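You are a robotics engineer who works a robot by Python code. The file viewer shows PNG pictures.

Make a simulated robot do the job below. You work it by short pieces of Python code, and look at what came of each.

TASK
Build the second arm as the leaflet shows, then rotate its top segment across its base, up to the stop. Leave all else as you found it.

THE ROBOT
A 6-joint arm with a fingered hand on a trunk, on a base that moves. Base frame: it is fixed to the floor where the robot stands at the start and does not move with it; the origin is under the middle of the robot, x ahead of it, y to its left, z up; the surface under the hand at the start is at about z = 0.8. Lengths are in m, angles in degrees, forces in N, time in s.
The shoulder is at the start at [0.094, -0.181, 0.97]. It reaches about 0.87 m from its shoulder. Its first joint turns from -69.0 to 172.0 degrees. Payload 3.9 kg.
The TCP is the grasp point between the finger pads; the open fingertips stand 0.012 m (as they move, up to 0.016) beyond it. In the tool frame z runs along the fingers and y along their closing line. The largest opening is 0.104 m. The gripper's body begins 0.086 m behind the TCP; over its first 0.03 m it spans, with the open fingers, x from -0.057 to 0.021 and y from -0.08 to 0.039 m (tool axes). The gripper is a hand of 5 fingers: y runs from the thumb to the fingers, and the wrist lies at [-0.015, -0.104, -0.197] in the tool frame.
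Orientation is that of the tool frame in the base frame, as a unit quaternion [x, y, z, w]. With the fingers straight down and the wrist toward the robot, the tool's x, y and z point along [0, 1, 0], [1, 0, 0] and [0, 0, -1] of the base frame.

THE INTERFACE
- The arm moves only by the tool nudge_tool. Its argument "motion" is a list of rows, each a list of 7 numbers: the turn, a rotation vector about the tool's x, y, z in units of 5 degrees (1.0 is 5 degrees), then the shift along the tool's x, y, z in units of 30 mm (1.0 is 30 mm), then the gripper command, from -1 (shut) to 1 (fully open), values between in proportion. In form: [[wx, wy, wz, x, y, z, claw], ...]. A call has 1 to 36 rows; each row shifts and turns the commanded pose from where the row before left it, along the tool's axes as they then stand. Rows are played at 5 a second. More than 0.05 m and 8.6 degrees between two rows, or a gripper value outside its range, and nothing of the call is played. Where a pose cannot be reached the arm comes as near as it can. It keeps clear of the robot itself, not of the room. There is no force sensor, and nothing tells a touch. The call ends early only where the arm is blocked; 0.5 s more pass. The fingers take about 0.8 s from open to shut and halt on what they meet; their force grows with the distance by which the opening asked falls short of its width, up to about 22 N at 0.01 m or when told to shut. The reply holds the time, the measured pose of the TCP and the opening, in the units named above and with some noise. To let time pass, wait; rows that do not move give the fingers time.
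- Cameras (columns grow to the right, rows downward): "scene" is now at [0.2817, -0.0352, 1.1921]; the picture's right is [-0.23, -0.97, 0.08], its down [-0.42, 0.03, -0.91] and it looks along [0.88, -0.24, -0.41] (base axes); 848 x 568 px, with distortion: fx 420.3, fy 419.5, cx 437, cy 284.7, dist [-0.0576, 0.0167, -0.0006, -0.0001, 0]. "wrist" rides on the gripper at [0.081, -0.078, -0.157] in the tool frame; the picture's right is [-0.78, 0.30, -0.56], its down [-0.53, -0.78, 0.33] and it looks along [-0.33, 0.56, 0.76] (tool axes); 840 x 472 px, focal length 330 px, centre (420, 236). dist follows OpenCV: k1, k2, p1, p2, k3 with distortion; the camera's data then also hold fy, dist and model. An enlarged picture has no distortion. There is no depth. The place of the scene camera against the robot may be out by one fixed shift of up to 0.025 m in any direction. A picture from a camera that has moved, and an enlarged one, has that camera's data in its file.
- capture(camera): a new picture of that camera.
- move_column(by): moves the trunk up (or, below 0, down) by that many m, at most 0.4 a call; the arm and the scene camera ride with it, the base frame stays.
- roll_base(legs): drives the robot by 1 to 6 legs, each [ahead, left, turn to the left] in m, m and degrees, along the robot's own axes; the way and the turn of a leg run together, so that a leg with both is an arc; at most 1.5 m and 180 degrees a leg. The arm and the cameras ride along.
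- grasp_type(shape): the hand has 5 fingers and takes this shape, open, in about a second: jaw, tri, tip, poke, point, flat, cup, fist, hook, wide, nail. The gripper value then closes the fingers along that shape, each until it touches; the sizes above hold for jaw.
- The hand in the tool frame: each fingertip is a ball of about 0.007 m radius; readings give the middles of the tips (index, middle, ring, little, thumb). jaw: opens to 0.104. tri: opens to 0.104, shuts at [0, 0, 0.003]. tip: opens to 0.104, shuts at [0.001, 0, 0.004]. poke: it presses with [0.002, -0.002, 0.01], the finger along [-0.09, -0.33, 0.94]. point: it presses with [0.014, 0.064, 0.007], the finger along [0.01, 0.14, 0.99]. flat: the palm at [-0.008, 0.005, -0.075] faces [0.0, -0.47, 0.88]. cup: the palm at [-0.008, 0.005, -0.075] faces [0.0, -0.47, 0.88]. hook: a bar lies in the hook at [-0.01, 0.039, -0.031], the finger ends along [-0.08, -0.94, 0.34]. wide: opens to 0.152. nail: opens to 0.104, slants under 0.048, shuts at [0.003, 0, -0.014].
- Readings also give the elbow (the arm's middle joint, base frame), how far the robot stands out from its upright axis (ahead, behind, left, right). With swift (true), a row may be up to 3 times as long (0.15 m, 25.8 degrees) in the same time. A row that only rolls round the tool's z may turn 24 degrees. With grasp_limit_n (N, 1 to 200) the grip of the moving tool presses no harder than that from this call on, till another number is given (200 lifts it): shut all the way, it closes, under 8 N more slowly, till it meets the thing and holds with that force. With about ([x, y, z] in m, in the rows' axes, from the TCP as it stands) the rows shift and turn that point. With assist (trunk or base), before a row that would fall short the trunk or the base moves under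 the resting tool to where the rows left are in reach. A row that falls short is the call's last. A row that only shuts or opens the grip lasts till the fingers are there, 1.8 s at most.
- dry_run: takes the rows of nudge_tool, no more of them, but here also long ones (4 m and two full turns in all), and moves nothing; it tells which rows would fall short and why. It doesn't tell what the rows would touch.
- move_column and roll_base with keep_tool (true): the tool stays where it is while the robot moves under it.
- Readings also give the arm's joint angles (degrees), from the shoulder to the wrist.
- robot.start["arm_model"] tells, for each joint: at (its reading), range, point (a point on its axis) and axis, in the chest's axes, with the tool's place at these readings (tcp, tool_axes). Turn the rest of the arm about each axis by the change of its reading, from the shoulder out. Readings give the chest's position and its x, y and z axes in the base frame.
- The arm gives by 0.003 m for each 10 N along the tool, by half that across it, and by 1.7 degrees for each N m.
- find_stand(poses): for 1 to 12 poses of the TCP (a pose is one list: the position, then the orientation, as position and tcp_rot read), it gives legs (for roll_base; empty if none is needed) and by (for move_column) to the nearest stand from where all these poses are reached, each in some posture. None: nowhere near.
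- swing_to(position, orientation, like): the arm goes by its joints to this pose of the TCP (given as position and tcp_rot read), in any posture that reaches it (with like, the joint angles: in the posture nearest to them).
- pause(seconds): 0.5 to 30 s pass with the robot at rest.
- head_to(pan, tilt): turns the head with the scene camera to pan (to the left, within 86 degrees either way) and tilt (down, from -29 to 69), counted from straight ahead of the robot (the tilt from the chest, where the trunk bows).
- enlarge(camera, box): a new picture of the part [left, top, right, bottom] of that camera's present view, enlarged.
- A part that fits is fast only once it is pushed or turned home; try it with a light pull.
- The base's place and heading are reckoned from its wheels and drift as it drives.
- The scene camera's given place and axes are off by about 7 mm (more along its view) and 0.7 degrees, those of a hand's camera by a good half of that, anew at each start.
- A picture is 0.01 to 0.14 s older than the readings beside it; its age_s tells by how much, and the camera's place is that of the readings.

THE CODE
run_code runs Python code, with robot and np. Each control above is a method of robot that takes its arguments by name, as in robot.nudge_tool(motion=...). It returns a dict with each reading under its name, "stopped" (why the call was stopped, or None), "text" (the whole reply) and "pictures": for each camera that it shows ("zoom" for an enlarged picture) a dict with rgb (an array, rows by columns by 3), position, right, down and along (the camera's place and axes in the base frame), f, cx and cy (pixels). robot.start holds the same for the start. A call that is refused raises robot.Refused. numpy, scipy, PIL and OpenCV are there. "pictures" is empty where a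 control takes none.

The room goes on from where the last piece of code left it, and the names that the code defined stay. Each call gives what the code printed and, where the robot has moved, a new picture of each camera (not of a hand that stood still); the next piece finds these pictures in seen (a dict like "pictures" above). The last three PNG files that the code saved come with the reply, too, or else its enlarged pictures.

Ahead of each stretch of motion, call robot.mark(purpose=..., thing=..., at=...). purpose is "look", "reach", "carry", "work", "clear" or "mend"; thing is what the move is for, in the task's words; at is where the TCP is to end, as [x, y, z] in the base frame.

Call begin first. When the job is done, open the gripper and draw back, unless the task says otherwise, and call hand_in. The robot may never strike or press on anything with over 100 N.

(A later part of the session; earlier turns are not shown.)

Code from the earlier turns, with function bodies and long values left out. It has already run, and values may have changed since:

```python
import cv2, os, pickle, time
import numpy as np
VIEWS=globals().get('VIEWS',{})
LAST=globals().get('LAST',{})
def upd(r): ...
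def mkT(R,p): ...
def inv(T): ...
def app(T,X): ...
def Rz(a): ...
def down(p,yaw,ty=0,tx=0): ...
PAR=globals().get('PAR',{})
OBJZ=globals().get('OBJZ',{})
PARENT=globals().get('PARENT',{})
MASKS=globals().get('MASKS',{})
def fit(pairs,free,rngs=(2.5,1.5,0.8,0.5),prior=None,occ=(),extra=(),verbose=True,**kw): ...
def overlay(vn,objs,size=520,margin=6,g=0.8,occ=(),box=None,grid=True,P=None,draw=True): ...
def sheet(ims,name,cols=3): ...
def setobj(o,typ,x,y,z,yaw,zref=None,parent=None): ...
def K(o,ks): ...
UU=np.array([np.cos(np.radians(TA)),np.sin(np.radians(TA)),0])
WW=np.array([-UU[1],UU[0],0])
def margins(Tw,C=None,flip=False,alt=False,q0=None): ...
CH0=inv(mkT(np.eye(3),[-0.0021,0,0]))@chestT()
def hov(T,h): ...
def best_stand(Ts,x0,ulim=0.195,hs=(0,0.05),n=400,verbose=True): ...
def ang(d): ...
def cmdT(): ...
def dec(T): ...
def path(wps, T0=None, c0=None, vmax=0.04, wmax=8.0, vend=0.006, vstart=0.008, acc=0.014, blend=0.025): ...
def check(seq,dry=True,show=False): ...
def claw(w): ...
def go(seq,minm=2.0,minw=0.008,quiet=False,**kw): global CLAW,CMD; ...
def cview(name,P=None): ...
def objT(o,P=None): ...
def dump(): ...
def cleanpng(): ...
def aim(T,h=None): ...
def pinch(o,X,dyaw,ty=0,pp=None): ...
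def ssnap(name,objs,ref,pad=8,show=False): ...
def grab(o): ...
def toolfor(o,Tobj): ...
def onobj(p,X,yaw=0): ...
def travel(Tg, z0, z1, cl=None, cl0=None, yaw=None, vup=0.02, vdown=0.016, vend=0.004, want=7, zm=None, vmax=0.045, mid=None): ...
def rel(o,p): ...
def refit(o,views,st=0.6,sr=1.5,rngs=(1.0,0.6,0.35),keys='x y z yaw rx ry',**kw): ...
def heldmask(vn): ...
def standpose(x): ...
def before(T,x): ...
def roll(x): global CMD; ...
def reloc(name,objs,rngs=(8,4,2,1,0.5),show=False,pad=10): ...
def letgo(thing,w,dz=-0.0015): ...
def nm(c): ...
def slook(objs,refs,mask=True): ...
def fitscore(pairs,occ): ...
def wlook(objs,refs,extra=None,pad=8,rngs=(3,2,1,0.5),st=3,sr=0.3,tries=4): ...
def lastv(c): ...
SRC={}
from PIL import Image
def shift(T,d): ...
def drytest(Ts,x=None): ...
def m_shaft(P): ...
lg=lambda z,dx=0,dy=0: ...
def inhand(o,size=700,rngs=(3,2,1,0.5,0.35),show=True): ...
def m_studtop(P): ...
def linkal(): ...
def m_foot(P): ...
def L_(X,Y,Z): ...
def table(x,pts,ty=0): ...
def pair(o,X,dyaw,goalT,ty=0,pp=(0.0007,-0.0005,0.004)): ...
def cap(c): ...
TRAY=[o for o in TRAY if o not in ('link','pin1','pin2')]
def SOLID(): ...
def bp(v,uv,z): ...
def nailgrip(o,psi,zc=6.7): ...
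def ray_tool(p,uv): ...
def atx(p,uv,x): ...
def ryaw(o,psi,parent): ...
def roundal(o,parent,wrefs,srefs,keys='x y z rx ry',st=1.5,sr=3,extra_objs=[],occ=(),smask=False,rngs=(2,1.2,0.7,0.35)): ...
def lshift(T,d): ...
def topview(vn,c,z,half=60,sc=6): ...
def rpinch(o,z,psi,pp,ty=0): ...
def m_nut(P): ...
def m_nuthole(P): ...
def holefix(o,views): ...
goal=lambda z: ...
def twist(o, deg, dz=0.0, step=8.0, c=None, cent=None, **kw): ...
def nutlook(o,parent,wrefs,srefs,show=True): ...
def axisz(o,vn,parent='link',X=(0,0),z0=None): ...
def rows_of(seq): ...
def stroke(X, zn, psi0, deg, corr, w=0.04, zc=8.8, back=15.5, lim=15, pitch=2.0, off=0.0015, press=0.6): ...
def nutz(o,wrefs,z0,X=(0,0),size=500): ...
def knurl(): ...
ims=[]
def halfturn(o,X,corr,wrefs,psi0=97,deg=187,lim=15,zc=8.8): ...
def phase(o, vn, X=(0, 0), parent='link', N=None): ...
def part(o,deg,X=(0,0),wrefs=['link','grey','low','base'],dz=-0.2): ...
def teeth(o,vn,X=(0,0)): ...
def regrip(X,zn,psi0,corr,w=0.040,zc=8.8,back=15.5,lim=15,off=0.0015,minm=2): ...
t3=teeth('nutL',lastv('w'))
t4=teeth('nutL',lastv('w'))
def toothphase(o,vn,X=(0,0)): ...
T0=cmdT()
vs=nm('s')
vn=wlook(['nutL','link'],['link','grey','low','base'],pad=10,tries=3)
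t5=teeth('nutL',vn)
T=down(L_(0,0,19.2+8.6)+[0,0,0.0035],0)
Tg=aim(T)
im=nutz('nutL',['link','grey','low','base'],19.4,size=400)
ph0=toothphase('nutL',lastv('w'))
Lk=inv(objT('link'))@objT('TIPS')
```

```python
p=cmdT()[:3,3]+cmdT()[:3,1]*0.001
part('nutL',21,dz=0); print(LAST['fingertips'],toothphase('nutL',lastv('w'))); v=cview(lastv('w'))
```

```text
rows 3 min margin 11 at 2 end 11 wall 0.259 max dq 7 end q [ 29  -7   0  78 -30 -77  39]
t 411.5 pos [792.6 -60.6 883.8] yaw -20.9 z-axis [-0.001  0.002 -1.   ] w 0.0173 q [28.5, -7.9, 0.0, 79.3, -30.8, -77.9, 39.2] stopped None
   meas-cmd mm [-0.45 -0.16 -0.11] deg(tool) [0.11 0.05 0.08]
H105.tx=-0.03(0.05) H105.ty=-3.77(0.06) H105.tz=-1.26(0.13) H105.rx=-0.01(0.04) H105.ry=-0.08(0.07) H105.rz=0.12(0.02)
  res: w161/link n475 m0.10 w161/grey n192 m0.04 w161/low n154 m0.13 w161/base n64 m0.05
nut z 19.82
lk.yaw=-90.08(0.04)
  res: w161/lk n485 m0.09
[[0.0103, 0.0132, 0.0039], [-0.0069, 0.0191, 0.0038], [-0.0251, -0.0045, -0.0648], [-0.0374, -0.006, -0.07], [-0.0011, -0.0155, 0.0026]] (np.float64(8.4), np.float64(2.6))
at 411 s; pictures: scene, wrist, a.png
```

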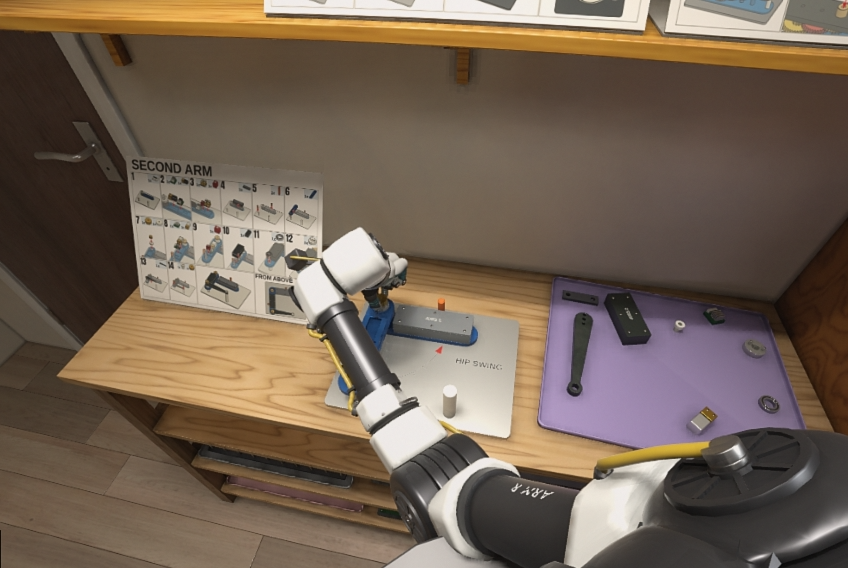

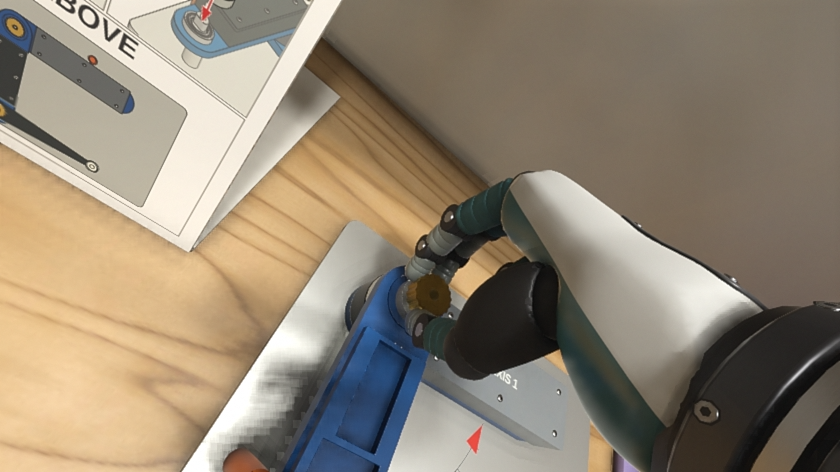

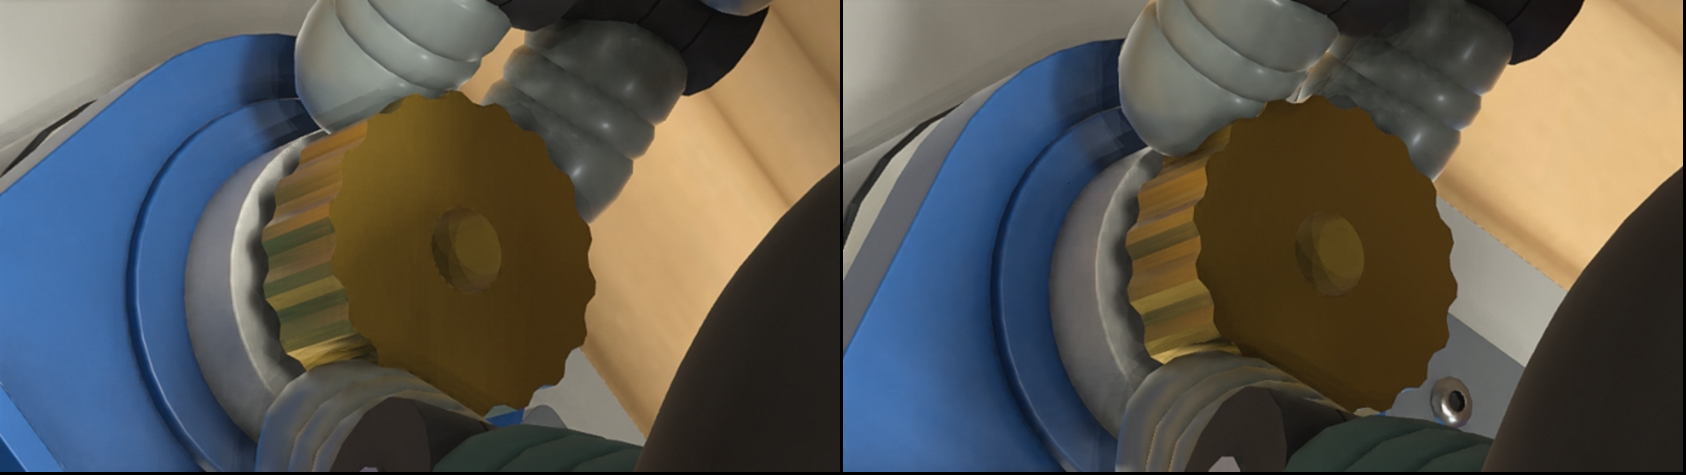

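```python
def tipang(vn,X=(0,0)):
    v=cview(vn); Lk=inv(objT('link'))@objT('TIPS'); q=app(Lk,np.array(v['state']['fingertips']))[[0,1,4]]*1e3-[X[0],X[1],0]
    return np.degrees(np.arctan2(q[:,1],q[:,0])).round(1),np.hypot(q[:,0],q[:,1]).round(1),q[:,2].round(1),round(ang(Lk[:2,1]),1)
print(tipang('w160')); print(tipang('w161'))
part('nutL',9,dz=0); vn=lastv('w'); print(LAST['fingertips'],toothphase('nutL',vn)); print(tipang(vn))
```

```text
(array([-118.7,  177.3,   22. ]), array([16.3, 17.8, 18.4]), array([26.9, 27.1, 28.3]), np.float64(-154.6))
(array([-127.3,  169.8,    0.7]), array([17. , 17.9, 17.4]), array([26.9, 27. , 28.2]), np.float64(-175.3))
rows 2 min margin 10 at 1 end 10 wall 0.269 max dq 5 end q [ 31  -8   0  74 -35 -80  49]
t 412.5 pos [793.1 -60.1 883.8] yaw -30.0 z-axis [ 0.007  0.004 -1.   ] w 0.0174 q [30.0, -9.1, 0.0, 75.8, -36.2, -79.9, 49.1] stopped None
   meas-cmd mm [-0.02  0.2  -0.11] deg(tool) [-0.21  0.38  0.15]
H106.tx=0.34(0.06) H106.ty=-3.38(0.07) H106.tz=-1.23(0.14) H106.rx=0.14(0.04) H106.ry=-0.31(0.08) H106.rz=-0.06(0.03)
  res: w162/link n453 m0.11 w162/grey n143 m0.06 w162/low n147 m0.12 w162/base n54 m0.06
nut z 19.83
lk.yaw=-90.07(0.04)
  res: w162/lk n457 m0.10
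[[0.0103, 0.0132, 0.0039], [-0.0079, 0.0194, 0.0038], [-0.0251, -0.0045, -0.0648], [-0.0374, -0.006, -0.07], [-0.0017, -0.0148, 0.0023]] (np.float64(8.3), np.float64(3.1))
(array([-135.1,  158.8,   -7.8]), array([17.1, 18.1, 16.9]), array([27. , 27.1, 28.5]), np.float64(175.5))
at 413 s; pictures: scene, wrist, a.png
```

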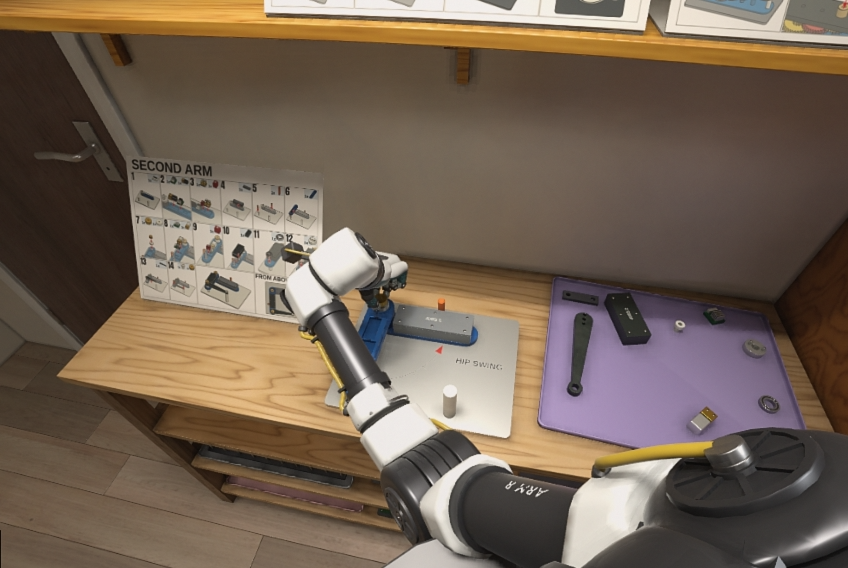

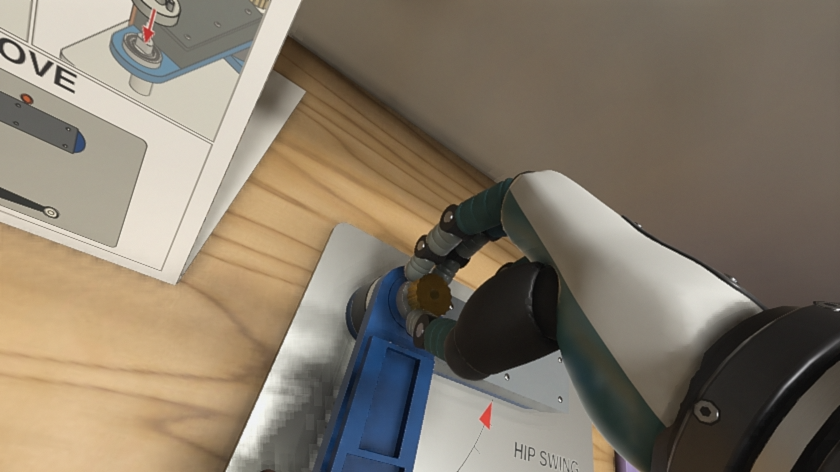

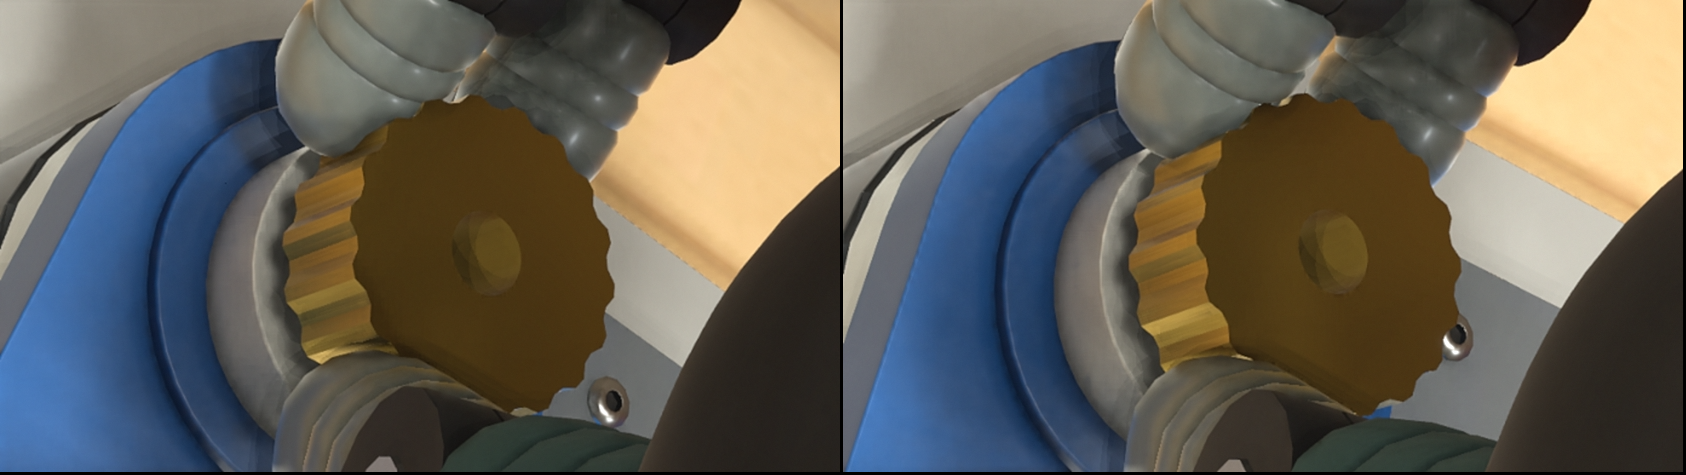

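```python
setobj('nutL','nut',0,0,19.3,0,parent='link'); dump()
PP=(0.0007,-0.0005,0.004)
Gd=onobj('link',(PAR['l.p2x'],0,10),0)
for ty in (0,6):
    pr_=pair('drvF',(0,5,15.5),-180,Gd,ty); print('drvF psi',round(dec(pr_[0])[3]),round(dec(pr_[1])[3]),'ty',ty,end=' '); x=best_stand(pr_,(0.10,-0.15,36),n=400,hs=(0,0.03))
    for x in [(0.11,-0.10,30),(0.12,-0.06,28),(0.13,-0.02,26)]:
        q,m,wall,E,W=margins(np.array(pr_),standpose(x)@CH0); print('   ',x,m.round(),wall.round(3))
Gm=onobj('link',(PAR['l.p1x'],0,10),180); Gr=onobj('link',(PAR['l.p3x'],0,10),0); Gb=onobj('link',(PAR['l.fx'],0,9.8),0)
OPT={}
for o,X,G_,dys in (('mot2',(5,0,12),Gm,(90,-90)),('red2',(0,0,10),Gr,(90,-90)),('black',(0,0,20),Gb,(90,-90))):
    for dy in dys:
      for flip in ((0,180) if o=='red2' else (0,)):
        pr_=pair(o,X,dy,G_@mkT(Rz(flip),np.zeros(3))); OPT[(o,dy,flip)]=pr_
        print(o,dy,flip,'psi',round(dec(pr_[0])[3]),round(dec(pr_[1])[3]),end=' '); x=best_stand(pr_,(0.14,0.15,3),n=350,hs=(0,0.03))
```

```text
drvF psi -93 -25 ty 0 [ 0.094 -0.208 40.054] [16. 17.]
    (0.11, -0.1, 30) [16.  9.] [0.077 0.363]
    (0.12, -0.06, 28) [15.  8.] [0.077 0.363]
    (0.13, -0.02, 26) [13.  6.] [0.077 0.363]
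drvF psi -93 -25 ty 6 [ 0.078 -0.222 40.542] [18. 19.]
    (0.11, -0.1, 30) [25. 10.] [0.097 0.363]
    (0.12, -0.06, 28) [24.  8.] [0.097 0.363]
    (0.13, -0.02, 26) [22.  7.] [0.097 0.363]
mot2 90 0 psi -161 65 [0.174 0.294 1.05 ] [16. 17.]
mot2 -90 0 psi 19 -115 [0.078 0.201 4.113] [10.  7.]
red2 90 0 psi -92 -115 [-0.009  0.229  3.613] [12.  8.]
red2 90 180 psi -92 65 [-0.039  0.143  6.769] [29. 28.]
red2 -90 0 psi 88 65 [ 0.069  0.016 11.636] [12. 16.]
red2 -90 180 psi 88 -115 [ 0.092  0.058 13.055] [6. 0.]
black 90 0 psi 79 -115 [ 0.195 -0.012 17.842] [16. -3.]
black -90 0 psi -101 65 [ 0.151  0.203 15.559] [29. 29.]
at 413 s; pictures: none, as the robot has not moved
```

```python
XS=(0.12,-0.045,27.0)
Ad=pinch('drvF',(0,5,15.5),-180,5,PP)
Tb=before(hov(Ad,0.05),XS); print(dec(Tb).round(3),Tb[:3,3]@UU,Tb[:3,3]@WW)
letgo('gold nut',0.040,dz=0.0)
robot.mark(purpose='reach',thing='second driver',at=[float(x) for x in Ad[:3,3]])
seq=travel(Tb,0.912,Tb[2,3]+0.012,vend=0.01); check(seq)
for T,c in seq: print(((inv(objT('base'))@T)[:3,3]*1e3).round(0),end=' ')
cam=lambda T:app(T,np.array([0.081,-0.078,-0.157]))
print('cam u max',max(cam(T)@UU for T,c in seq), cam(hov(Ad,0.05))@UU)
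```

```text
[   0.605   -0.725    0.873 -102.562    0.       5.   ] 0.8546031173070071 -0.4005055607026079
rows 1 min margin 10 at 0 end 10 wall 0.269 max dq 1 end q [ 31  -8   0  74 -35 -80  49]
bend [ 0.093 -0.174  0.    -7.558]
rows 21 min margin 10 at 0 end 14 wall 0.046 max dq 10 end q [-14  69   0  59  39 -67 107]
dry: every row is in reach
fingertips at the last pose, as now bent (base frame): [[0.6, -0.756, 0.87], [0.582, -0.753, 0.869], [0.569, -0.714, 0.929], [0.558, -0.711, 0.933], [0.603, -0.701, 0.87]]
[-6. -4. 89.] [  7.   3. 100.] [ 35.  16. 101.] [ 74.  34. 100.] [114.  53.  99.] [154.  72.  98.] [194.  91.  96.] [234. 109.  95.] [274. 128.  94.] [314. 147.  93.] [354. 166.  92.] [394. 185.  91.] [434. 203.  89.] [477. 201.  87.] [517. 183.  85.] [557. 164.  83.] [596. 147.  80.] [628. 132.  78.] [653. 121.  77.] [670. 113.  74.] [675. 111.  64.] cam u max 0.955042877676399 0.9161425212092777
at 414 s; pictures: scene, wrist
```

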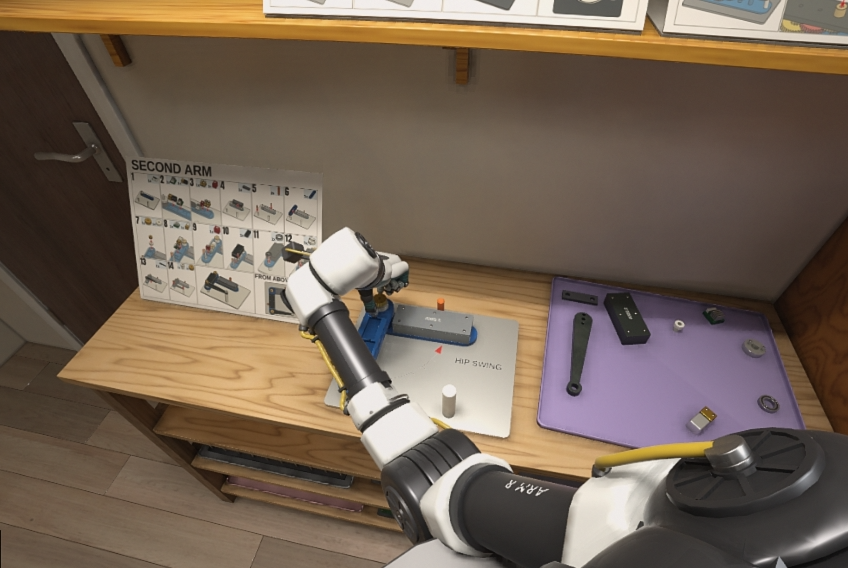

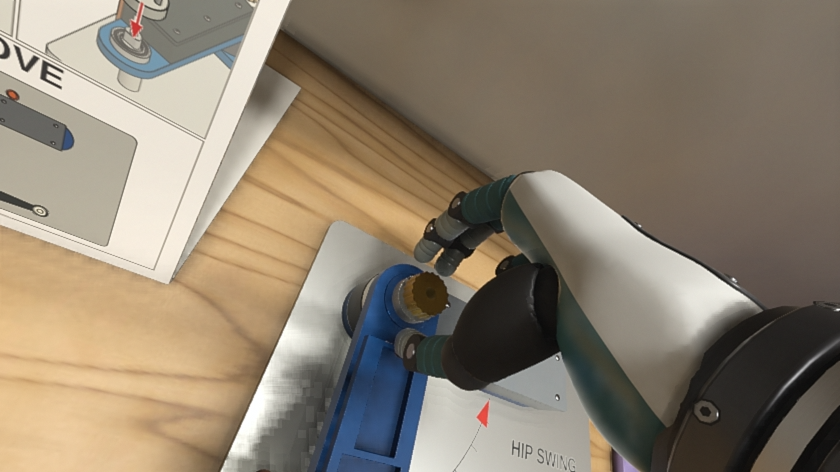

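```python
if '_margins0' not in globals(): _margins0=margins
HPTS=np.array([[0.081,-0.078,-0.157,0.025],[0.014,0.055,-0.02,0.010],[-0.048,0.035,-0.05,0.012],[0.01,-0.055,-0.03,0.012],[0.01,0.03,-0.09,0.02]])
def margins(Tw,C=None,flip=False,alt=False,q0=None):
    q,m,wall,E,W=_margins0(Tw,C,flip,alt,q0); Tw=np.asarray(Tw)
    Pw=np.einsum('nij,kj->nki',Tw[:,:3,:3],HPTS[:,:3])+Tw[:,None,:3,3]
    w2=np.minimum(0.968-Pw@UU-HPTS[:,3],Pw@WW+0.543-HPTS[:,3]).min(1)
    return q,m,np.minimum(wall,w2),E,W
seq=travel(Tb,0.915,Tb[2,3]+0.012,vend=0.01); check(seq)
for T,c in seq: print(((inv(objT('base'))@T)[:3,3]*1e3).round(0),round(dec(T)[3]),end=' ')
```

```text
bend [  0.054  -0.014   0.    -45.815]
rows 22 min margin 6 at 11 end 14 wall 0.021 max dq 9 end q [-14  69   0  59  39 -67 107]
dry: every row is in reach
fingertips at the last pose, as now bent (base frame): [[0.6, -0.756, 0.87], [0.582, -0.753, 0.869], [0.569, -0.714, 0.929], [0.558, -0.711, 0.933], [0.603, -0.701, 0.87]]
[-6. -4. 89.] -30 [  4.  -0. 103.] -32 [ 26.   8. 104.] -38 [ 57.  18. 102.] -46 [ 89.  29. 101.] -54 [121.  40.  99.] -62 [154.  51.  98.] -70 [186.  62.  97.] -78 [218.  73.  95.] -86 [250.  84.  94.] -94 [282.  95.  92.] -102 [317. 105.  91.] -110 [361. 109.  89.] -111 [406. 109.  87.] -110 [451. 110.  85.] -109 [496. 110.  83.] -107 [541. 110.  81.] -106 [585. 111.  79.] -105 [622. 111.  78.] -104 [650. 111.  77.] -103 [669. 111.  74.] -103 [675. 111.  64.] -103
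at 414 s; pictures: scene, wrist
```

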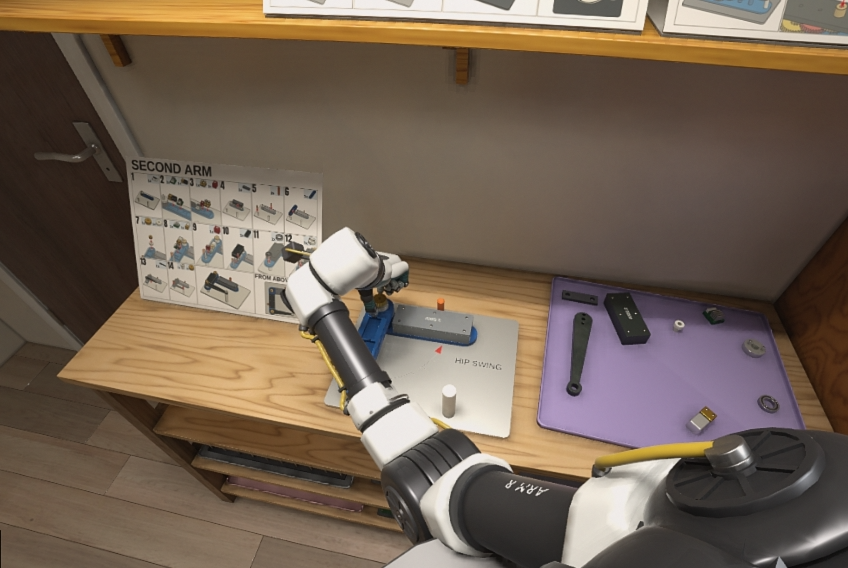

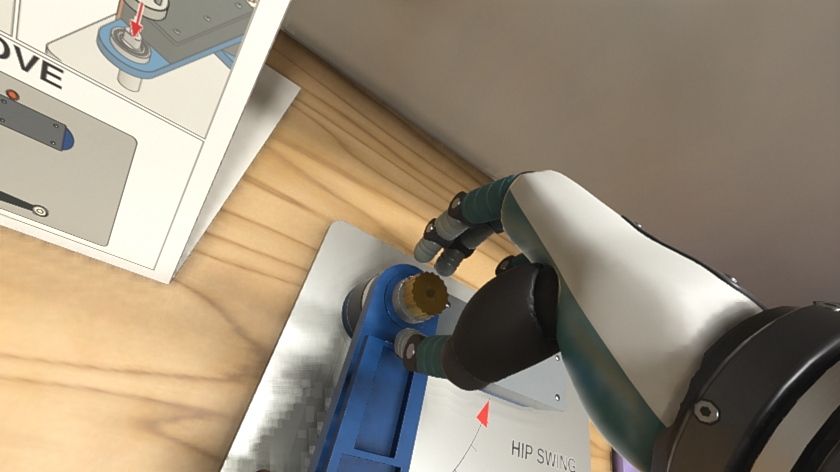

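```python
go(seq)
r=upd(robot.grasp_type(shape='tip')); CLAW=1.0
roll(XS)
reloc(nm('s'),['base','low','grey','pin2','link'],show=False); vs=lastv('s')
vn=wlook(['drvF'],['drvF','bush','hub'],pad=8,tries=3)
cleanpng(); sheet([overlay(vs,['base','low','grey','link','pin1','pin2','nutL','wash'],size=800,occ=SOLID()+['nutL']),overlay(vn,['drvF','bush','hub'],size=800)],'m.png',cols=2); v=cview(vn)
```

```text
rows 22 min margin 6 at 11 end 14 wall 0.021 max dq 9 end q [-14  69   0  59  39 -67 107]
t 418.9 pos [ 600.4 -727.9  873.4] yaw -103.0 z-axis [ 0.088 -0.024 -0.996] w 0.0399 q [-25.6, 75.5, 0.0, 65.3, 46.3, -64.4, 115.5] stopped None
   meas-cmd mm [-4.07 -3.16 -0.03] deg(tool) [-0.25  0.22  0.45]
leg [-0.106 -0.045  9.508] asked [ 0.089 -0.094] 26.9 got [0.0902, -0.0939, 27.5] None
getcmd n 60 rms 0.42 vs tracked mm [-0.11  2.28  0.76] deg [-0.06  0.12  0.03] reading-cmd [ 0.11 -2.28 -0.76]
t 421.7 pos [ 632.4 -725.9  873.2] yaw -93.5 z-axis [ 0.086 -0.003 -0.996] w 0.0996 q [-25.6, 75.5, 0.0, 65.1, 46.8, -64.3, 115.0] stopped None
S6.tx=-0.46(0.06) S6.ty=2.12(0.04) S6.rz=0.17(0.02)
  res: s163/base n402 m0.29 s163/low n197 m0.09 s163/grey n539 m0.23 s163/pin2 n148 m0.09 s163/link n1132 m0.18
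H107.tx=0.55(0.26) H107.ty=-5.22(0.26) H107.tz=-0.99(0.30) H107.rx=-0.11(0.24) H107.ry=-0.19(0.26) H107.rz=0.00(0.15)
  res: w164/drvF n480 m0.10 w164/bush n30 m0.10
at 422 s; pictures: scene, wrist, m.png
```

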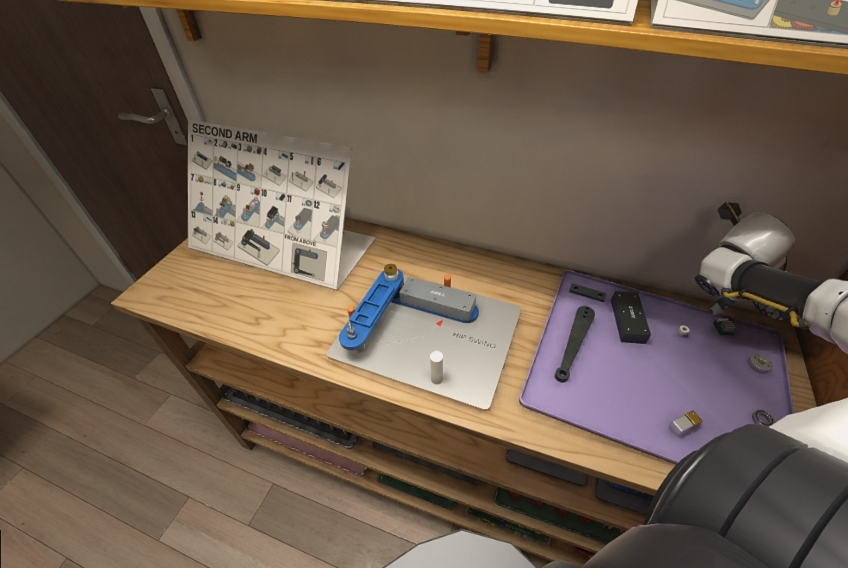

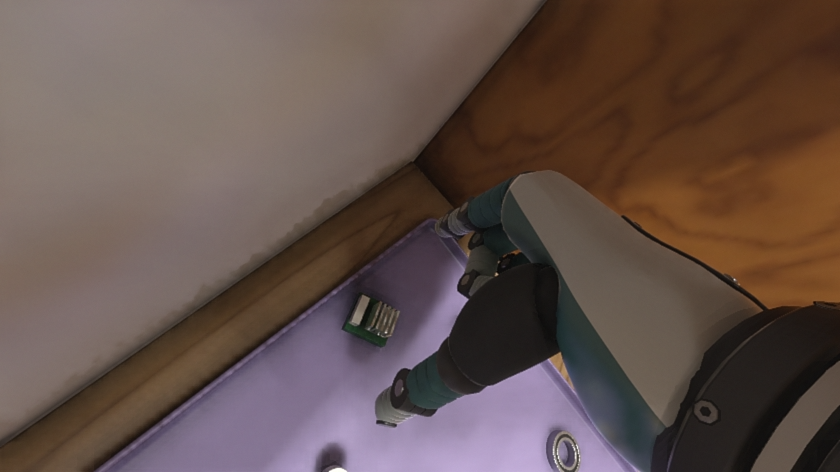

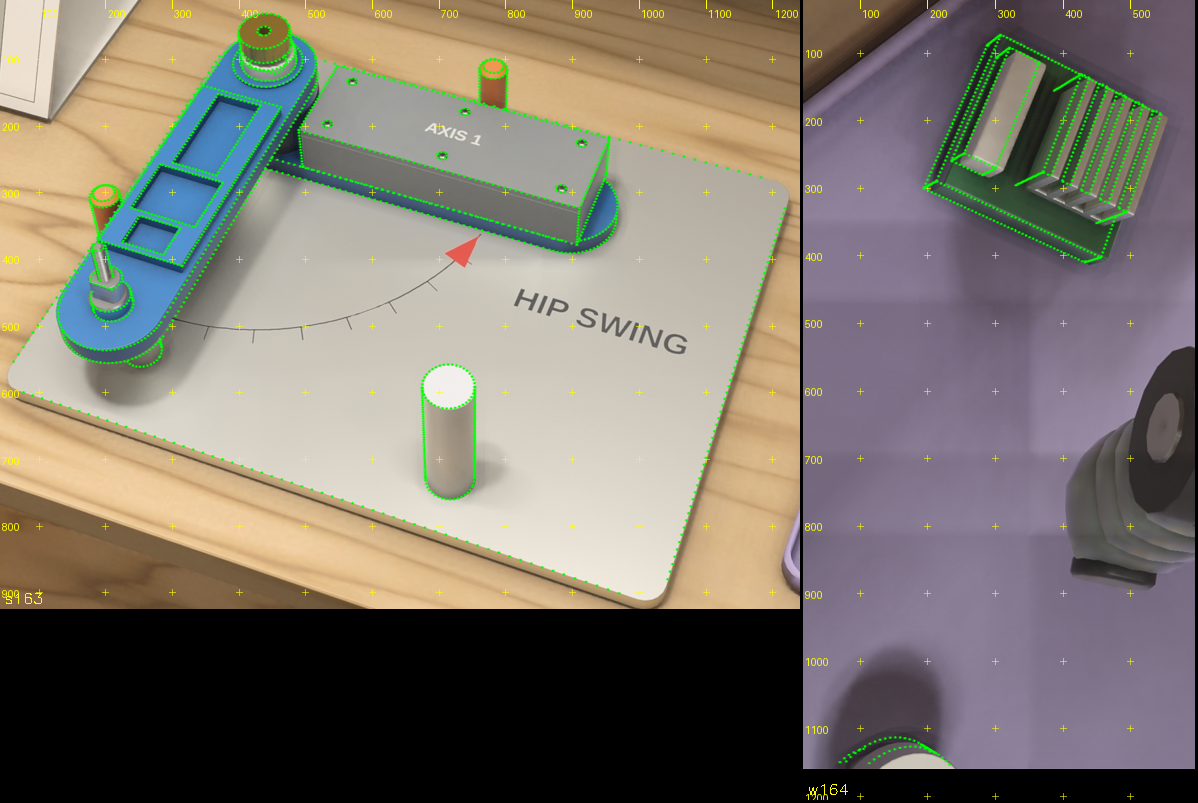

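```python
def relocate(vn,objs,span=4,n=14,keys='tx ty'):
    h=VIEWS[vn]['halt']; ks=K(h,'tx ty tz rx ry rz'); x0={k:PAR[k] for k in ks}; pr={k:(PAR[k],3 if '.t' in k else 0.3) for k in ks}; best=None; rng=np.random.default_rng(2); pairs=[(vn,o) for o in objs]
    for i in range(n):
        PAR.update(x0)
        if i:
            for k in K(h,keys): PAR[k]+=rng.uniform(-span,span)
        fit(pairs,K(h,'tx ty tz'),rngs=(1.5,1,0.5),prior=pr,verbose=False,ds=1.2,occ=SOLID()); s=fitscore(pairs,SOLID())
        if best is None or s>best[0]: best=(s,{k:PAR[k] for k in ks})
    PAR.update(best[1]); print(best[0]); fit(pairs,ks,rngs=(0.6,0.35),prior=pr,occ=SOLID())
relocate(vn,['drvF'],span=2.5)
cleanpng(); sheet([overlay(vn,['drvF'],size=600)],'m.png',cols=2); v=cview(vn)
```

```text
535.7970360484056
H107.tx=2.02(0.27) H107.ty=-5.41(0.26) H107.tz=-1.58(0.45) H107.rx=-0.17(0.22) H107.ry=0.07(0.22) H107.rz=0.06(0.16)
  res: w164/drvF n635 m0.06
at 422 s; pictures: m.png
```

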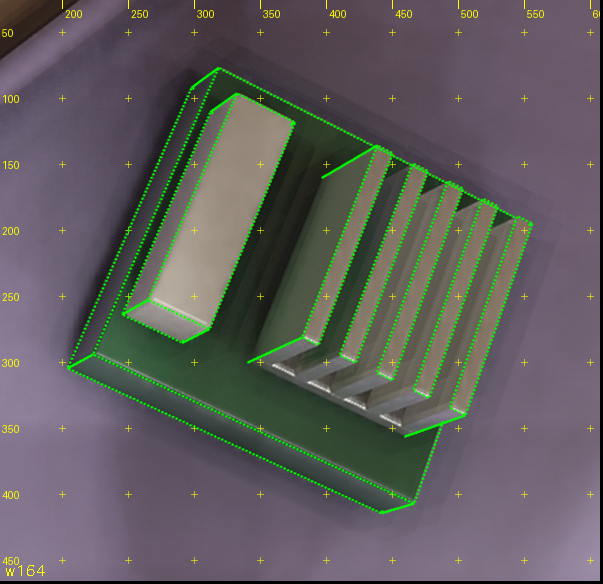

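```python
def descend(Tgrip,w,c=-1.0,**kw):
    Tg=aim(Tgrip); h=cmdT()[2,3]-Tg[2,3]
    seq=path([(hov(Tg,min(0.02,h*0.5)),claw(w),0.012),(Tg,claw(w),0.009)],vmax=0.014,vend=0.003,blend=0.008)+([(Tg,c)] if c is not None else [])
    r=go(seq,**kw); print('tips',r['fingertips'][0],r['fingertips'][4]); return r
descend(Ad,0.032,grasp_limit_n=200)
vn=wlook(['drvF'],['drvF'],pad=10,tries=1); heldmask(vn); relocate(vn,['drvF'],span=2.5,n=10)
cleanpng(); sheet([overlay(vn,['drvF'],size=600)],'m.png',cols=2); v=cview(vn); grab('drvF')
Lk=inv(objT('drvF'))@objT('TIPS'); print((app(Lk,np.array(LAST['fingertips']))*1e3).round(1)[[0,4]])
```

```text
rows 6 min margin 15 at 0 end 23 wall 0.031 max dq 9 end q [ -4  60   0  51  28 -66 103]
t 424.7 pos [ 636.  -721.   825.3] yaw -92.9 z-axis [ 0.086 -0.    -0.996] w 0.0178 q [-6.7, 61.4, 0.0, 53.8, 30.0, -65.7, 104.8] stopped None
   meas-cmd mm [ 2.04 -1.18  0.29] deg(tool) [ 0.09 -0.14 -0.18]
tips [0.0011, 0.012, 0.0022] [0.0011, -0.0152, 0.0021]
H108.tx=1.67(0.21) H108.ty=-3.28(0.23) H108.tz=-0.47(0.54) H108.rx=-0.04(0.29) H108.ry=0.09(0.26) H108.rz=-0.04(0.24)
  res: w165/drvF n334 m0.05
346.98568740665894
H108.tx=1.58(0.18) H108.ty=-6.35(0.21) H108.tz=-0.27(0.45) H108.rx=-0.20(0.27) H108.ry=0.14(0.24) H108.rz=-0.03(0.20)
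  res: w165/drvF n479 m0.05
drvF.x=-1.5 drvF.y=4.6 drvF.z=-21.2 drvF.yaw=-179.9 drvF.rx=-4.9 drvF.ry=0.0
[[-13.5   5.2  18.6]
 [ 13.7   5.1  18.7]]
at 425 s; pictures: scene, wrist, m.png
```

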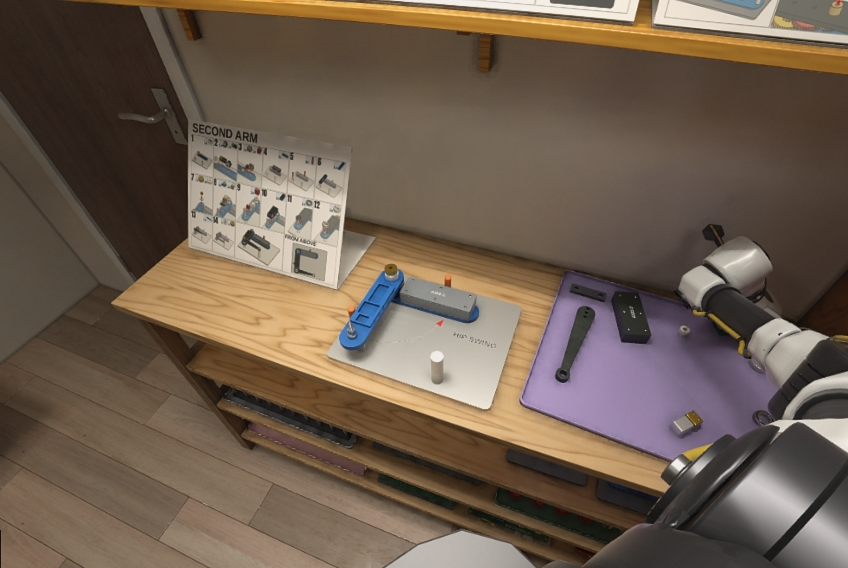

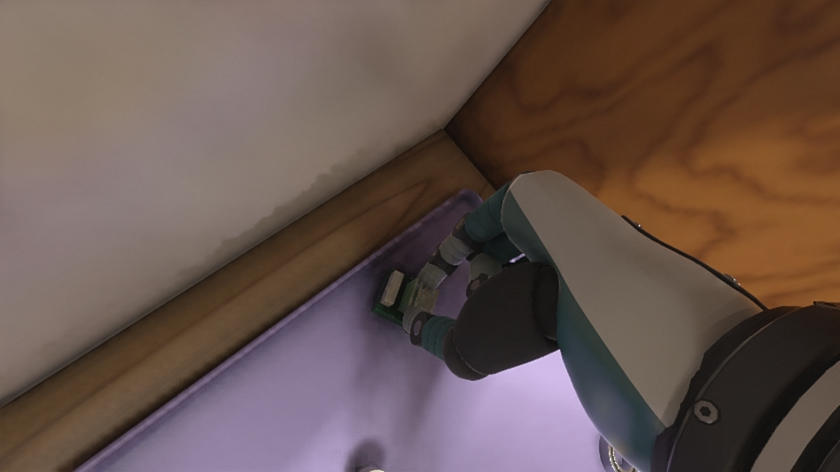

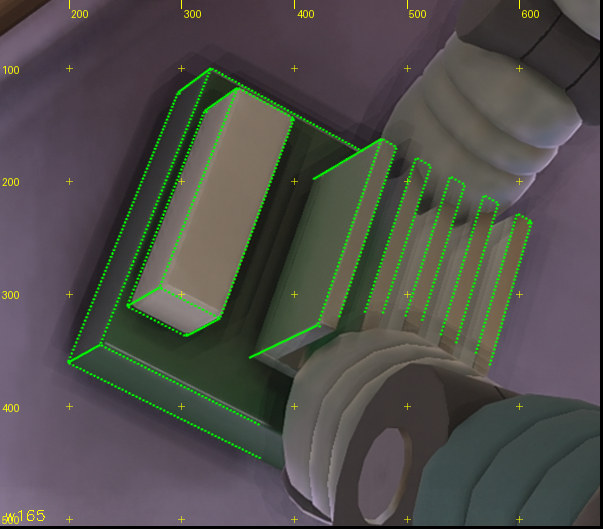

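```python
TRAY.remove('drvF')
goal=lambda z:onobj('link',(PAR['l.p2x'],0,z),0)
Tg=toolfor('drvF',goal(20.5)); Tg[:3,3]-=np.array((1.0,-4.0,-0.8))*1e-3
seq=travel(Tg,0.875,0.903); check(seq)
for T,c in seq: print(((inv(objT('base'))@T)[:3,3]*1e3).round(0),round(dec(T)[3]),end=' ')
```

```text
bend [ 0.142  0.079  0.    32.279]
rows 22 min margin 8 at 21 end 8 wall 0.031 max dq 8 end q [ 30 -11   0  77 -37 -81  55]
dry: every row is in reach
fingertips at the last pose, as now bent (base frame): [[0.714, -0.034, 0.891], [0.695, -0.042, 0.951], [0.685, -0.055, 0.957], [0.679, -0.066, 0.961], [0.69, -0.022, 0.892]]
[658. 136.  30.] -93 [657. 135.  50.] -93 [642. 135.  64.] -91 [609. 133.  67.] -86 [565. 131.  68.] -80 [521. 129.  69.] -73 [476. 126.  71.] -67 [432. 124.  72.] -61 [387. 122.  73.] -54 [342. 120.  75.] -48 [298. 117.  76.] -41 [253. 115.  77.] -35 [209. 111.  79.] -29 [173.  85.  81.] -27 [143.  53.  83.] -27 [113.  20.  85.] -26 [ 82. -13.  87.] -26 [ 55. -44.  89.] -26 [ 32. -68.  91.] -26 [ 16. -86.  92.] -26 [  5. -98.  91.] -26 [   3. -100.   84.] -25
at 425 s; pictures: scene, wrist
```

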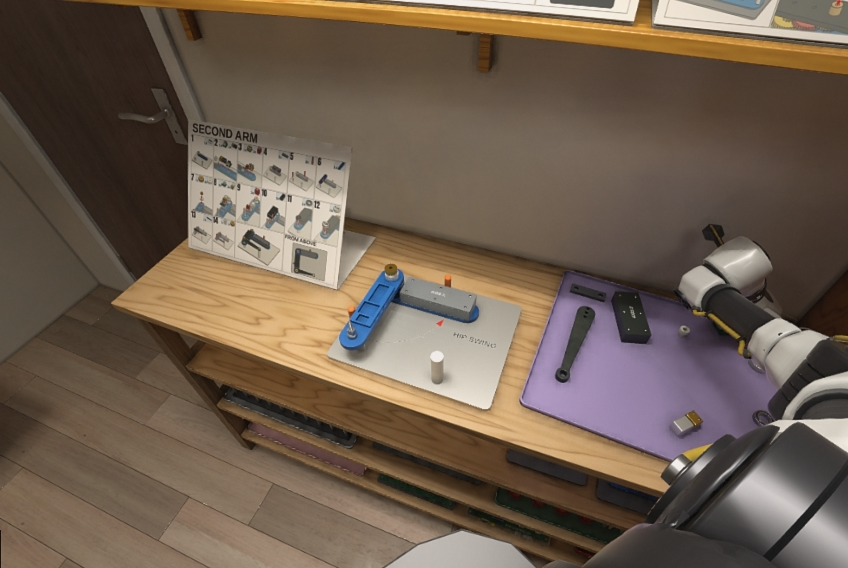

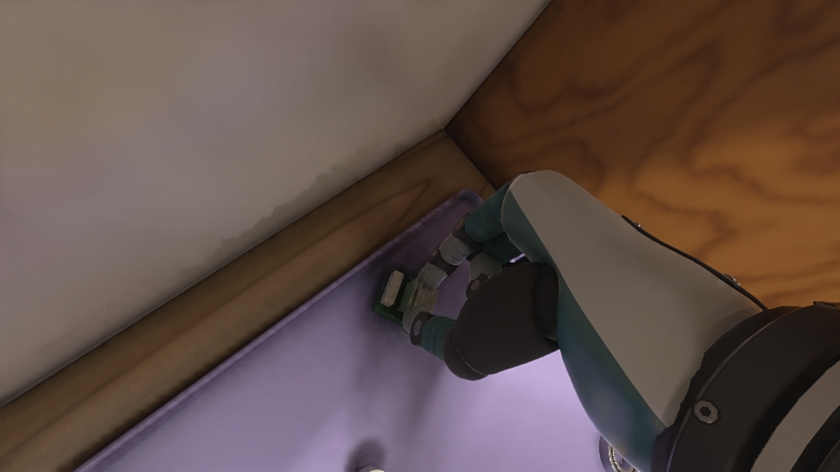

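```python
v=VIEWS['leaf']; a=v['rgb']; print(a.shape)
s=a.shape[1]/1057*1.0
im=Image.open('leaf.png'); 
sc=1/0.6285
crop=lambda x0,y0,x1,y1:cv2.resize(a[int(y0*sc):int(y1*sc),int(x0*sc):int(x1*sc)],None,fx=3,fy=3,interpolation=cv2.INTER_CUBIC)
cleanpng(); Image.fromarray(crop(215,300,650,560)).save('a.png')
```

```text
(1432, 1683, 3)
at 425 s; pictures: none, as the robot has not moved
```

View /workdir/runs/start0/a.png

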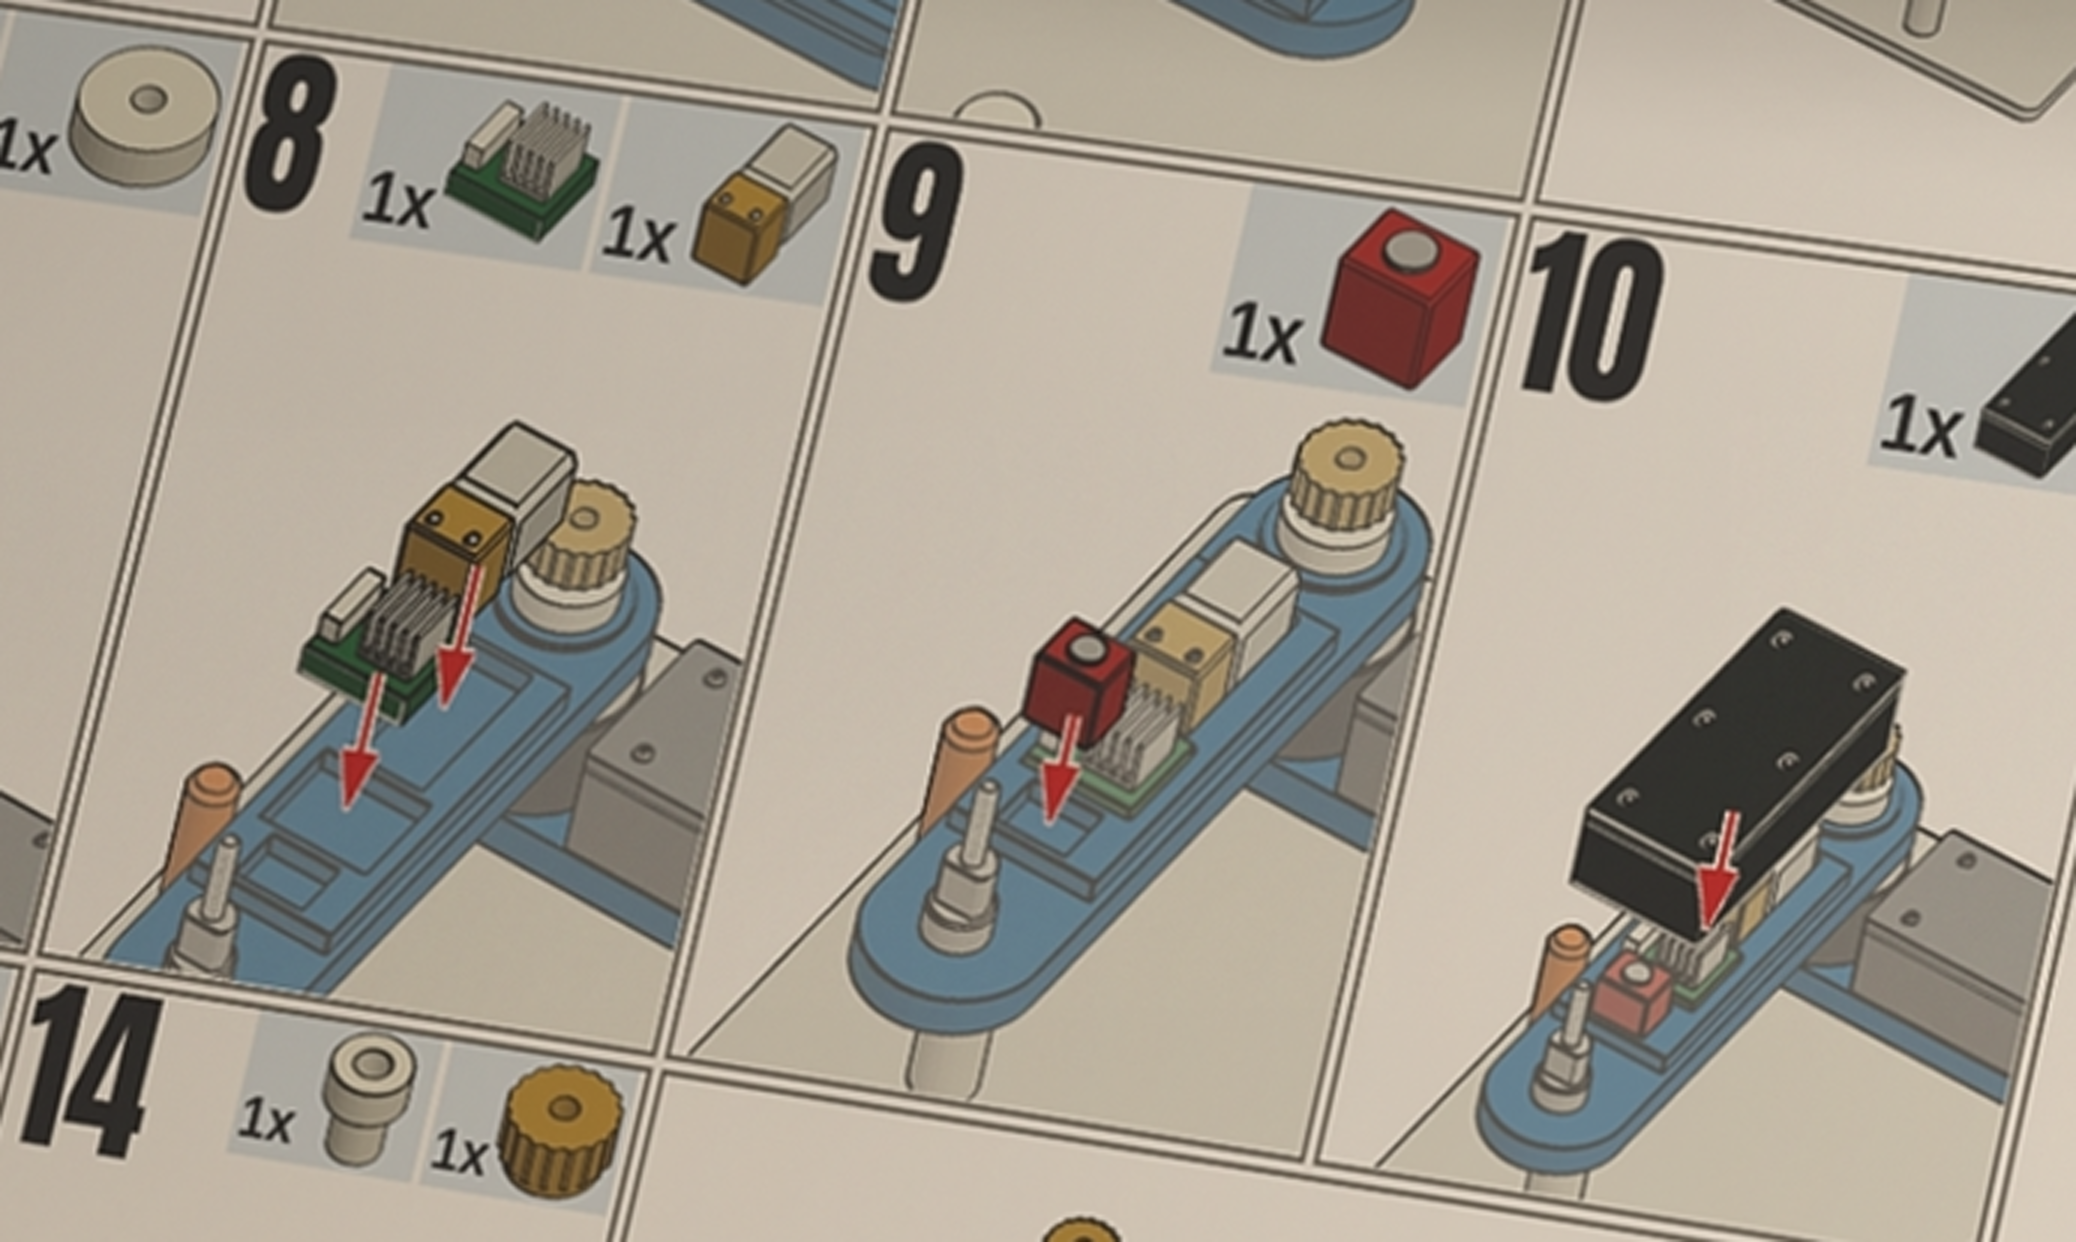

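```python
cview('w165')
seq=travel(Tg,0.880,0.906,zm=0.903,mid=[0.11,0.06,0,28]); 
robot.mark(purpose='carry',thing='second driver',at=[float(x) for x in Tg[:3,3]])
go(seq)
def partal(o,wrefs,srefs,parent='link',st=0.8,sr=1.5,occ=(),size=500,tries=3,keys='x y z yaw rx ry',smask=True,rngs=(1.2,0.7,0.35),ex=[]):
    vn=wlook([o],wrefs,pad=8,tries=tries); heldmask(vn); vs=[vn]
    if srefs:
        s=slook([o],srefs); MASKS[s]=MASKS[s][:2] if smask else []; vs.append(s)
    cview(vn); refit(o,vs,st=st,sr=sr,rngs=rngs,occ=occ,keys=keys); cview(vn); rel(o,parent)
    ims=[overlay(v,[o]+ex,size=size,occ=list(occ)+[o],margin=10) for v in vs]; cview(vn); return ims
ims=partal('drvF',['link','grey','low','base','nutL','wash'],None)
ims.append(overlay(lastv('w'),['link','grey','nutL','pin1'],size=700,occ=['drvF','nutL','link'])); v=cview(lastv('w'))
cleanpng(); sheet(ims,'m.png',cols=3)
```

```text
bend [ 0.11  0.06  0.   28.  ]
rows 22 min margin -2 at 4 end 8 wall 0.031 max dq 9 end q [ 30 -11   0  77 -37 -81  55]
Traceback (most recent call last):
  File "code205", line 4, in <module>
    go(seq)
    ~~^^^^^
AssertionError: path refused by my own check
at 425 s; pictures: none, as the robot has not moved
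```

```python
def partal(o,wrefs,srefs,parent='link',st=0.8,sr=1.5,occ=(),size=500,tries=3,keys='x y z yaw rx ry',smask=True,rngs=(1.2,0.7,0.35),ex=[]):
    vn=wlook([o],wrefs,pad=8,tries=tries); heldmask(vn); vs=[vn]
    if srefs:
        s=slook([o],srefs); MASKS[s]=MASKS[s][:2] if smask else []; vs.append(s)
    cview(vn); refit(o,vs,st=st,sr=sr,rngs=rngs,occ=occ,keys=keys); cview(vn); rel(o,parent)
    ims=[overlay(v,[o]+ex,size=size,occ=list(occ)+[o],margin=10) for v in vs]; cview(vn); return ims
def showseq(seq,ref='base'):
    print(' '.join('%s%d'%(((inv(objT(ref))@T)[:3,3]*1e3).round().astype(int).tolist(),round(dec(T)[3])) for T,c in seq))
seq=travel(Tg,0.870,0.906,zm=0.903,want=6); check(seq); showseq(seq)
```

```text
bend [0.07  0.051 0.    4.876]
rows 21 min margin 8 at 19 end 8 wall 0.031 max dq 7 end q [ 30 -11   0  77 -37 -81  55]
dry: every row is in reach
fingertips at the last pose, as now bent (base frame): [[0.715, -0.034, 0.891], [0.695, -0.042, 0.951], [0.685, -0.055, 0.957], [0.679, -0.066, 0.961], [0.69, -0.022, 0.892]]
[658, 136, 30]-93 [655, 135, 49]-93 [637, 132, 61]-91 [602, 125, 65]-88 [558, 117, 68]-84 [514, 108, 72]-79 [470, 100, 75]-75 [427, 92, 79]-71 [383, 84, 83]-67 [339, 75, 86]-63 [295, 67, 90]-58 [252, 55, 93]-54 [213, 33, 94]-50 [175, 9, 94]-45 [138, -15, 95]-41 [100, -38, 95]-37 [65, -60, 95]-33 [37, -78, 96]-29 [17, -91, 96]-27 [4, -99, 92]-26 [3, -100, 84]-25
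at 425 s; pictures: scene, wrist
```

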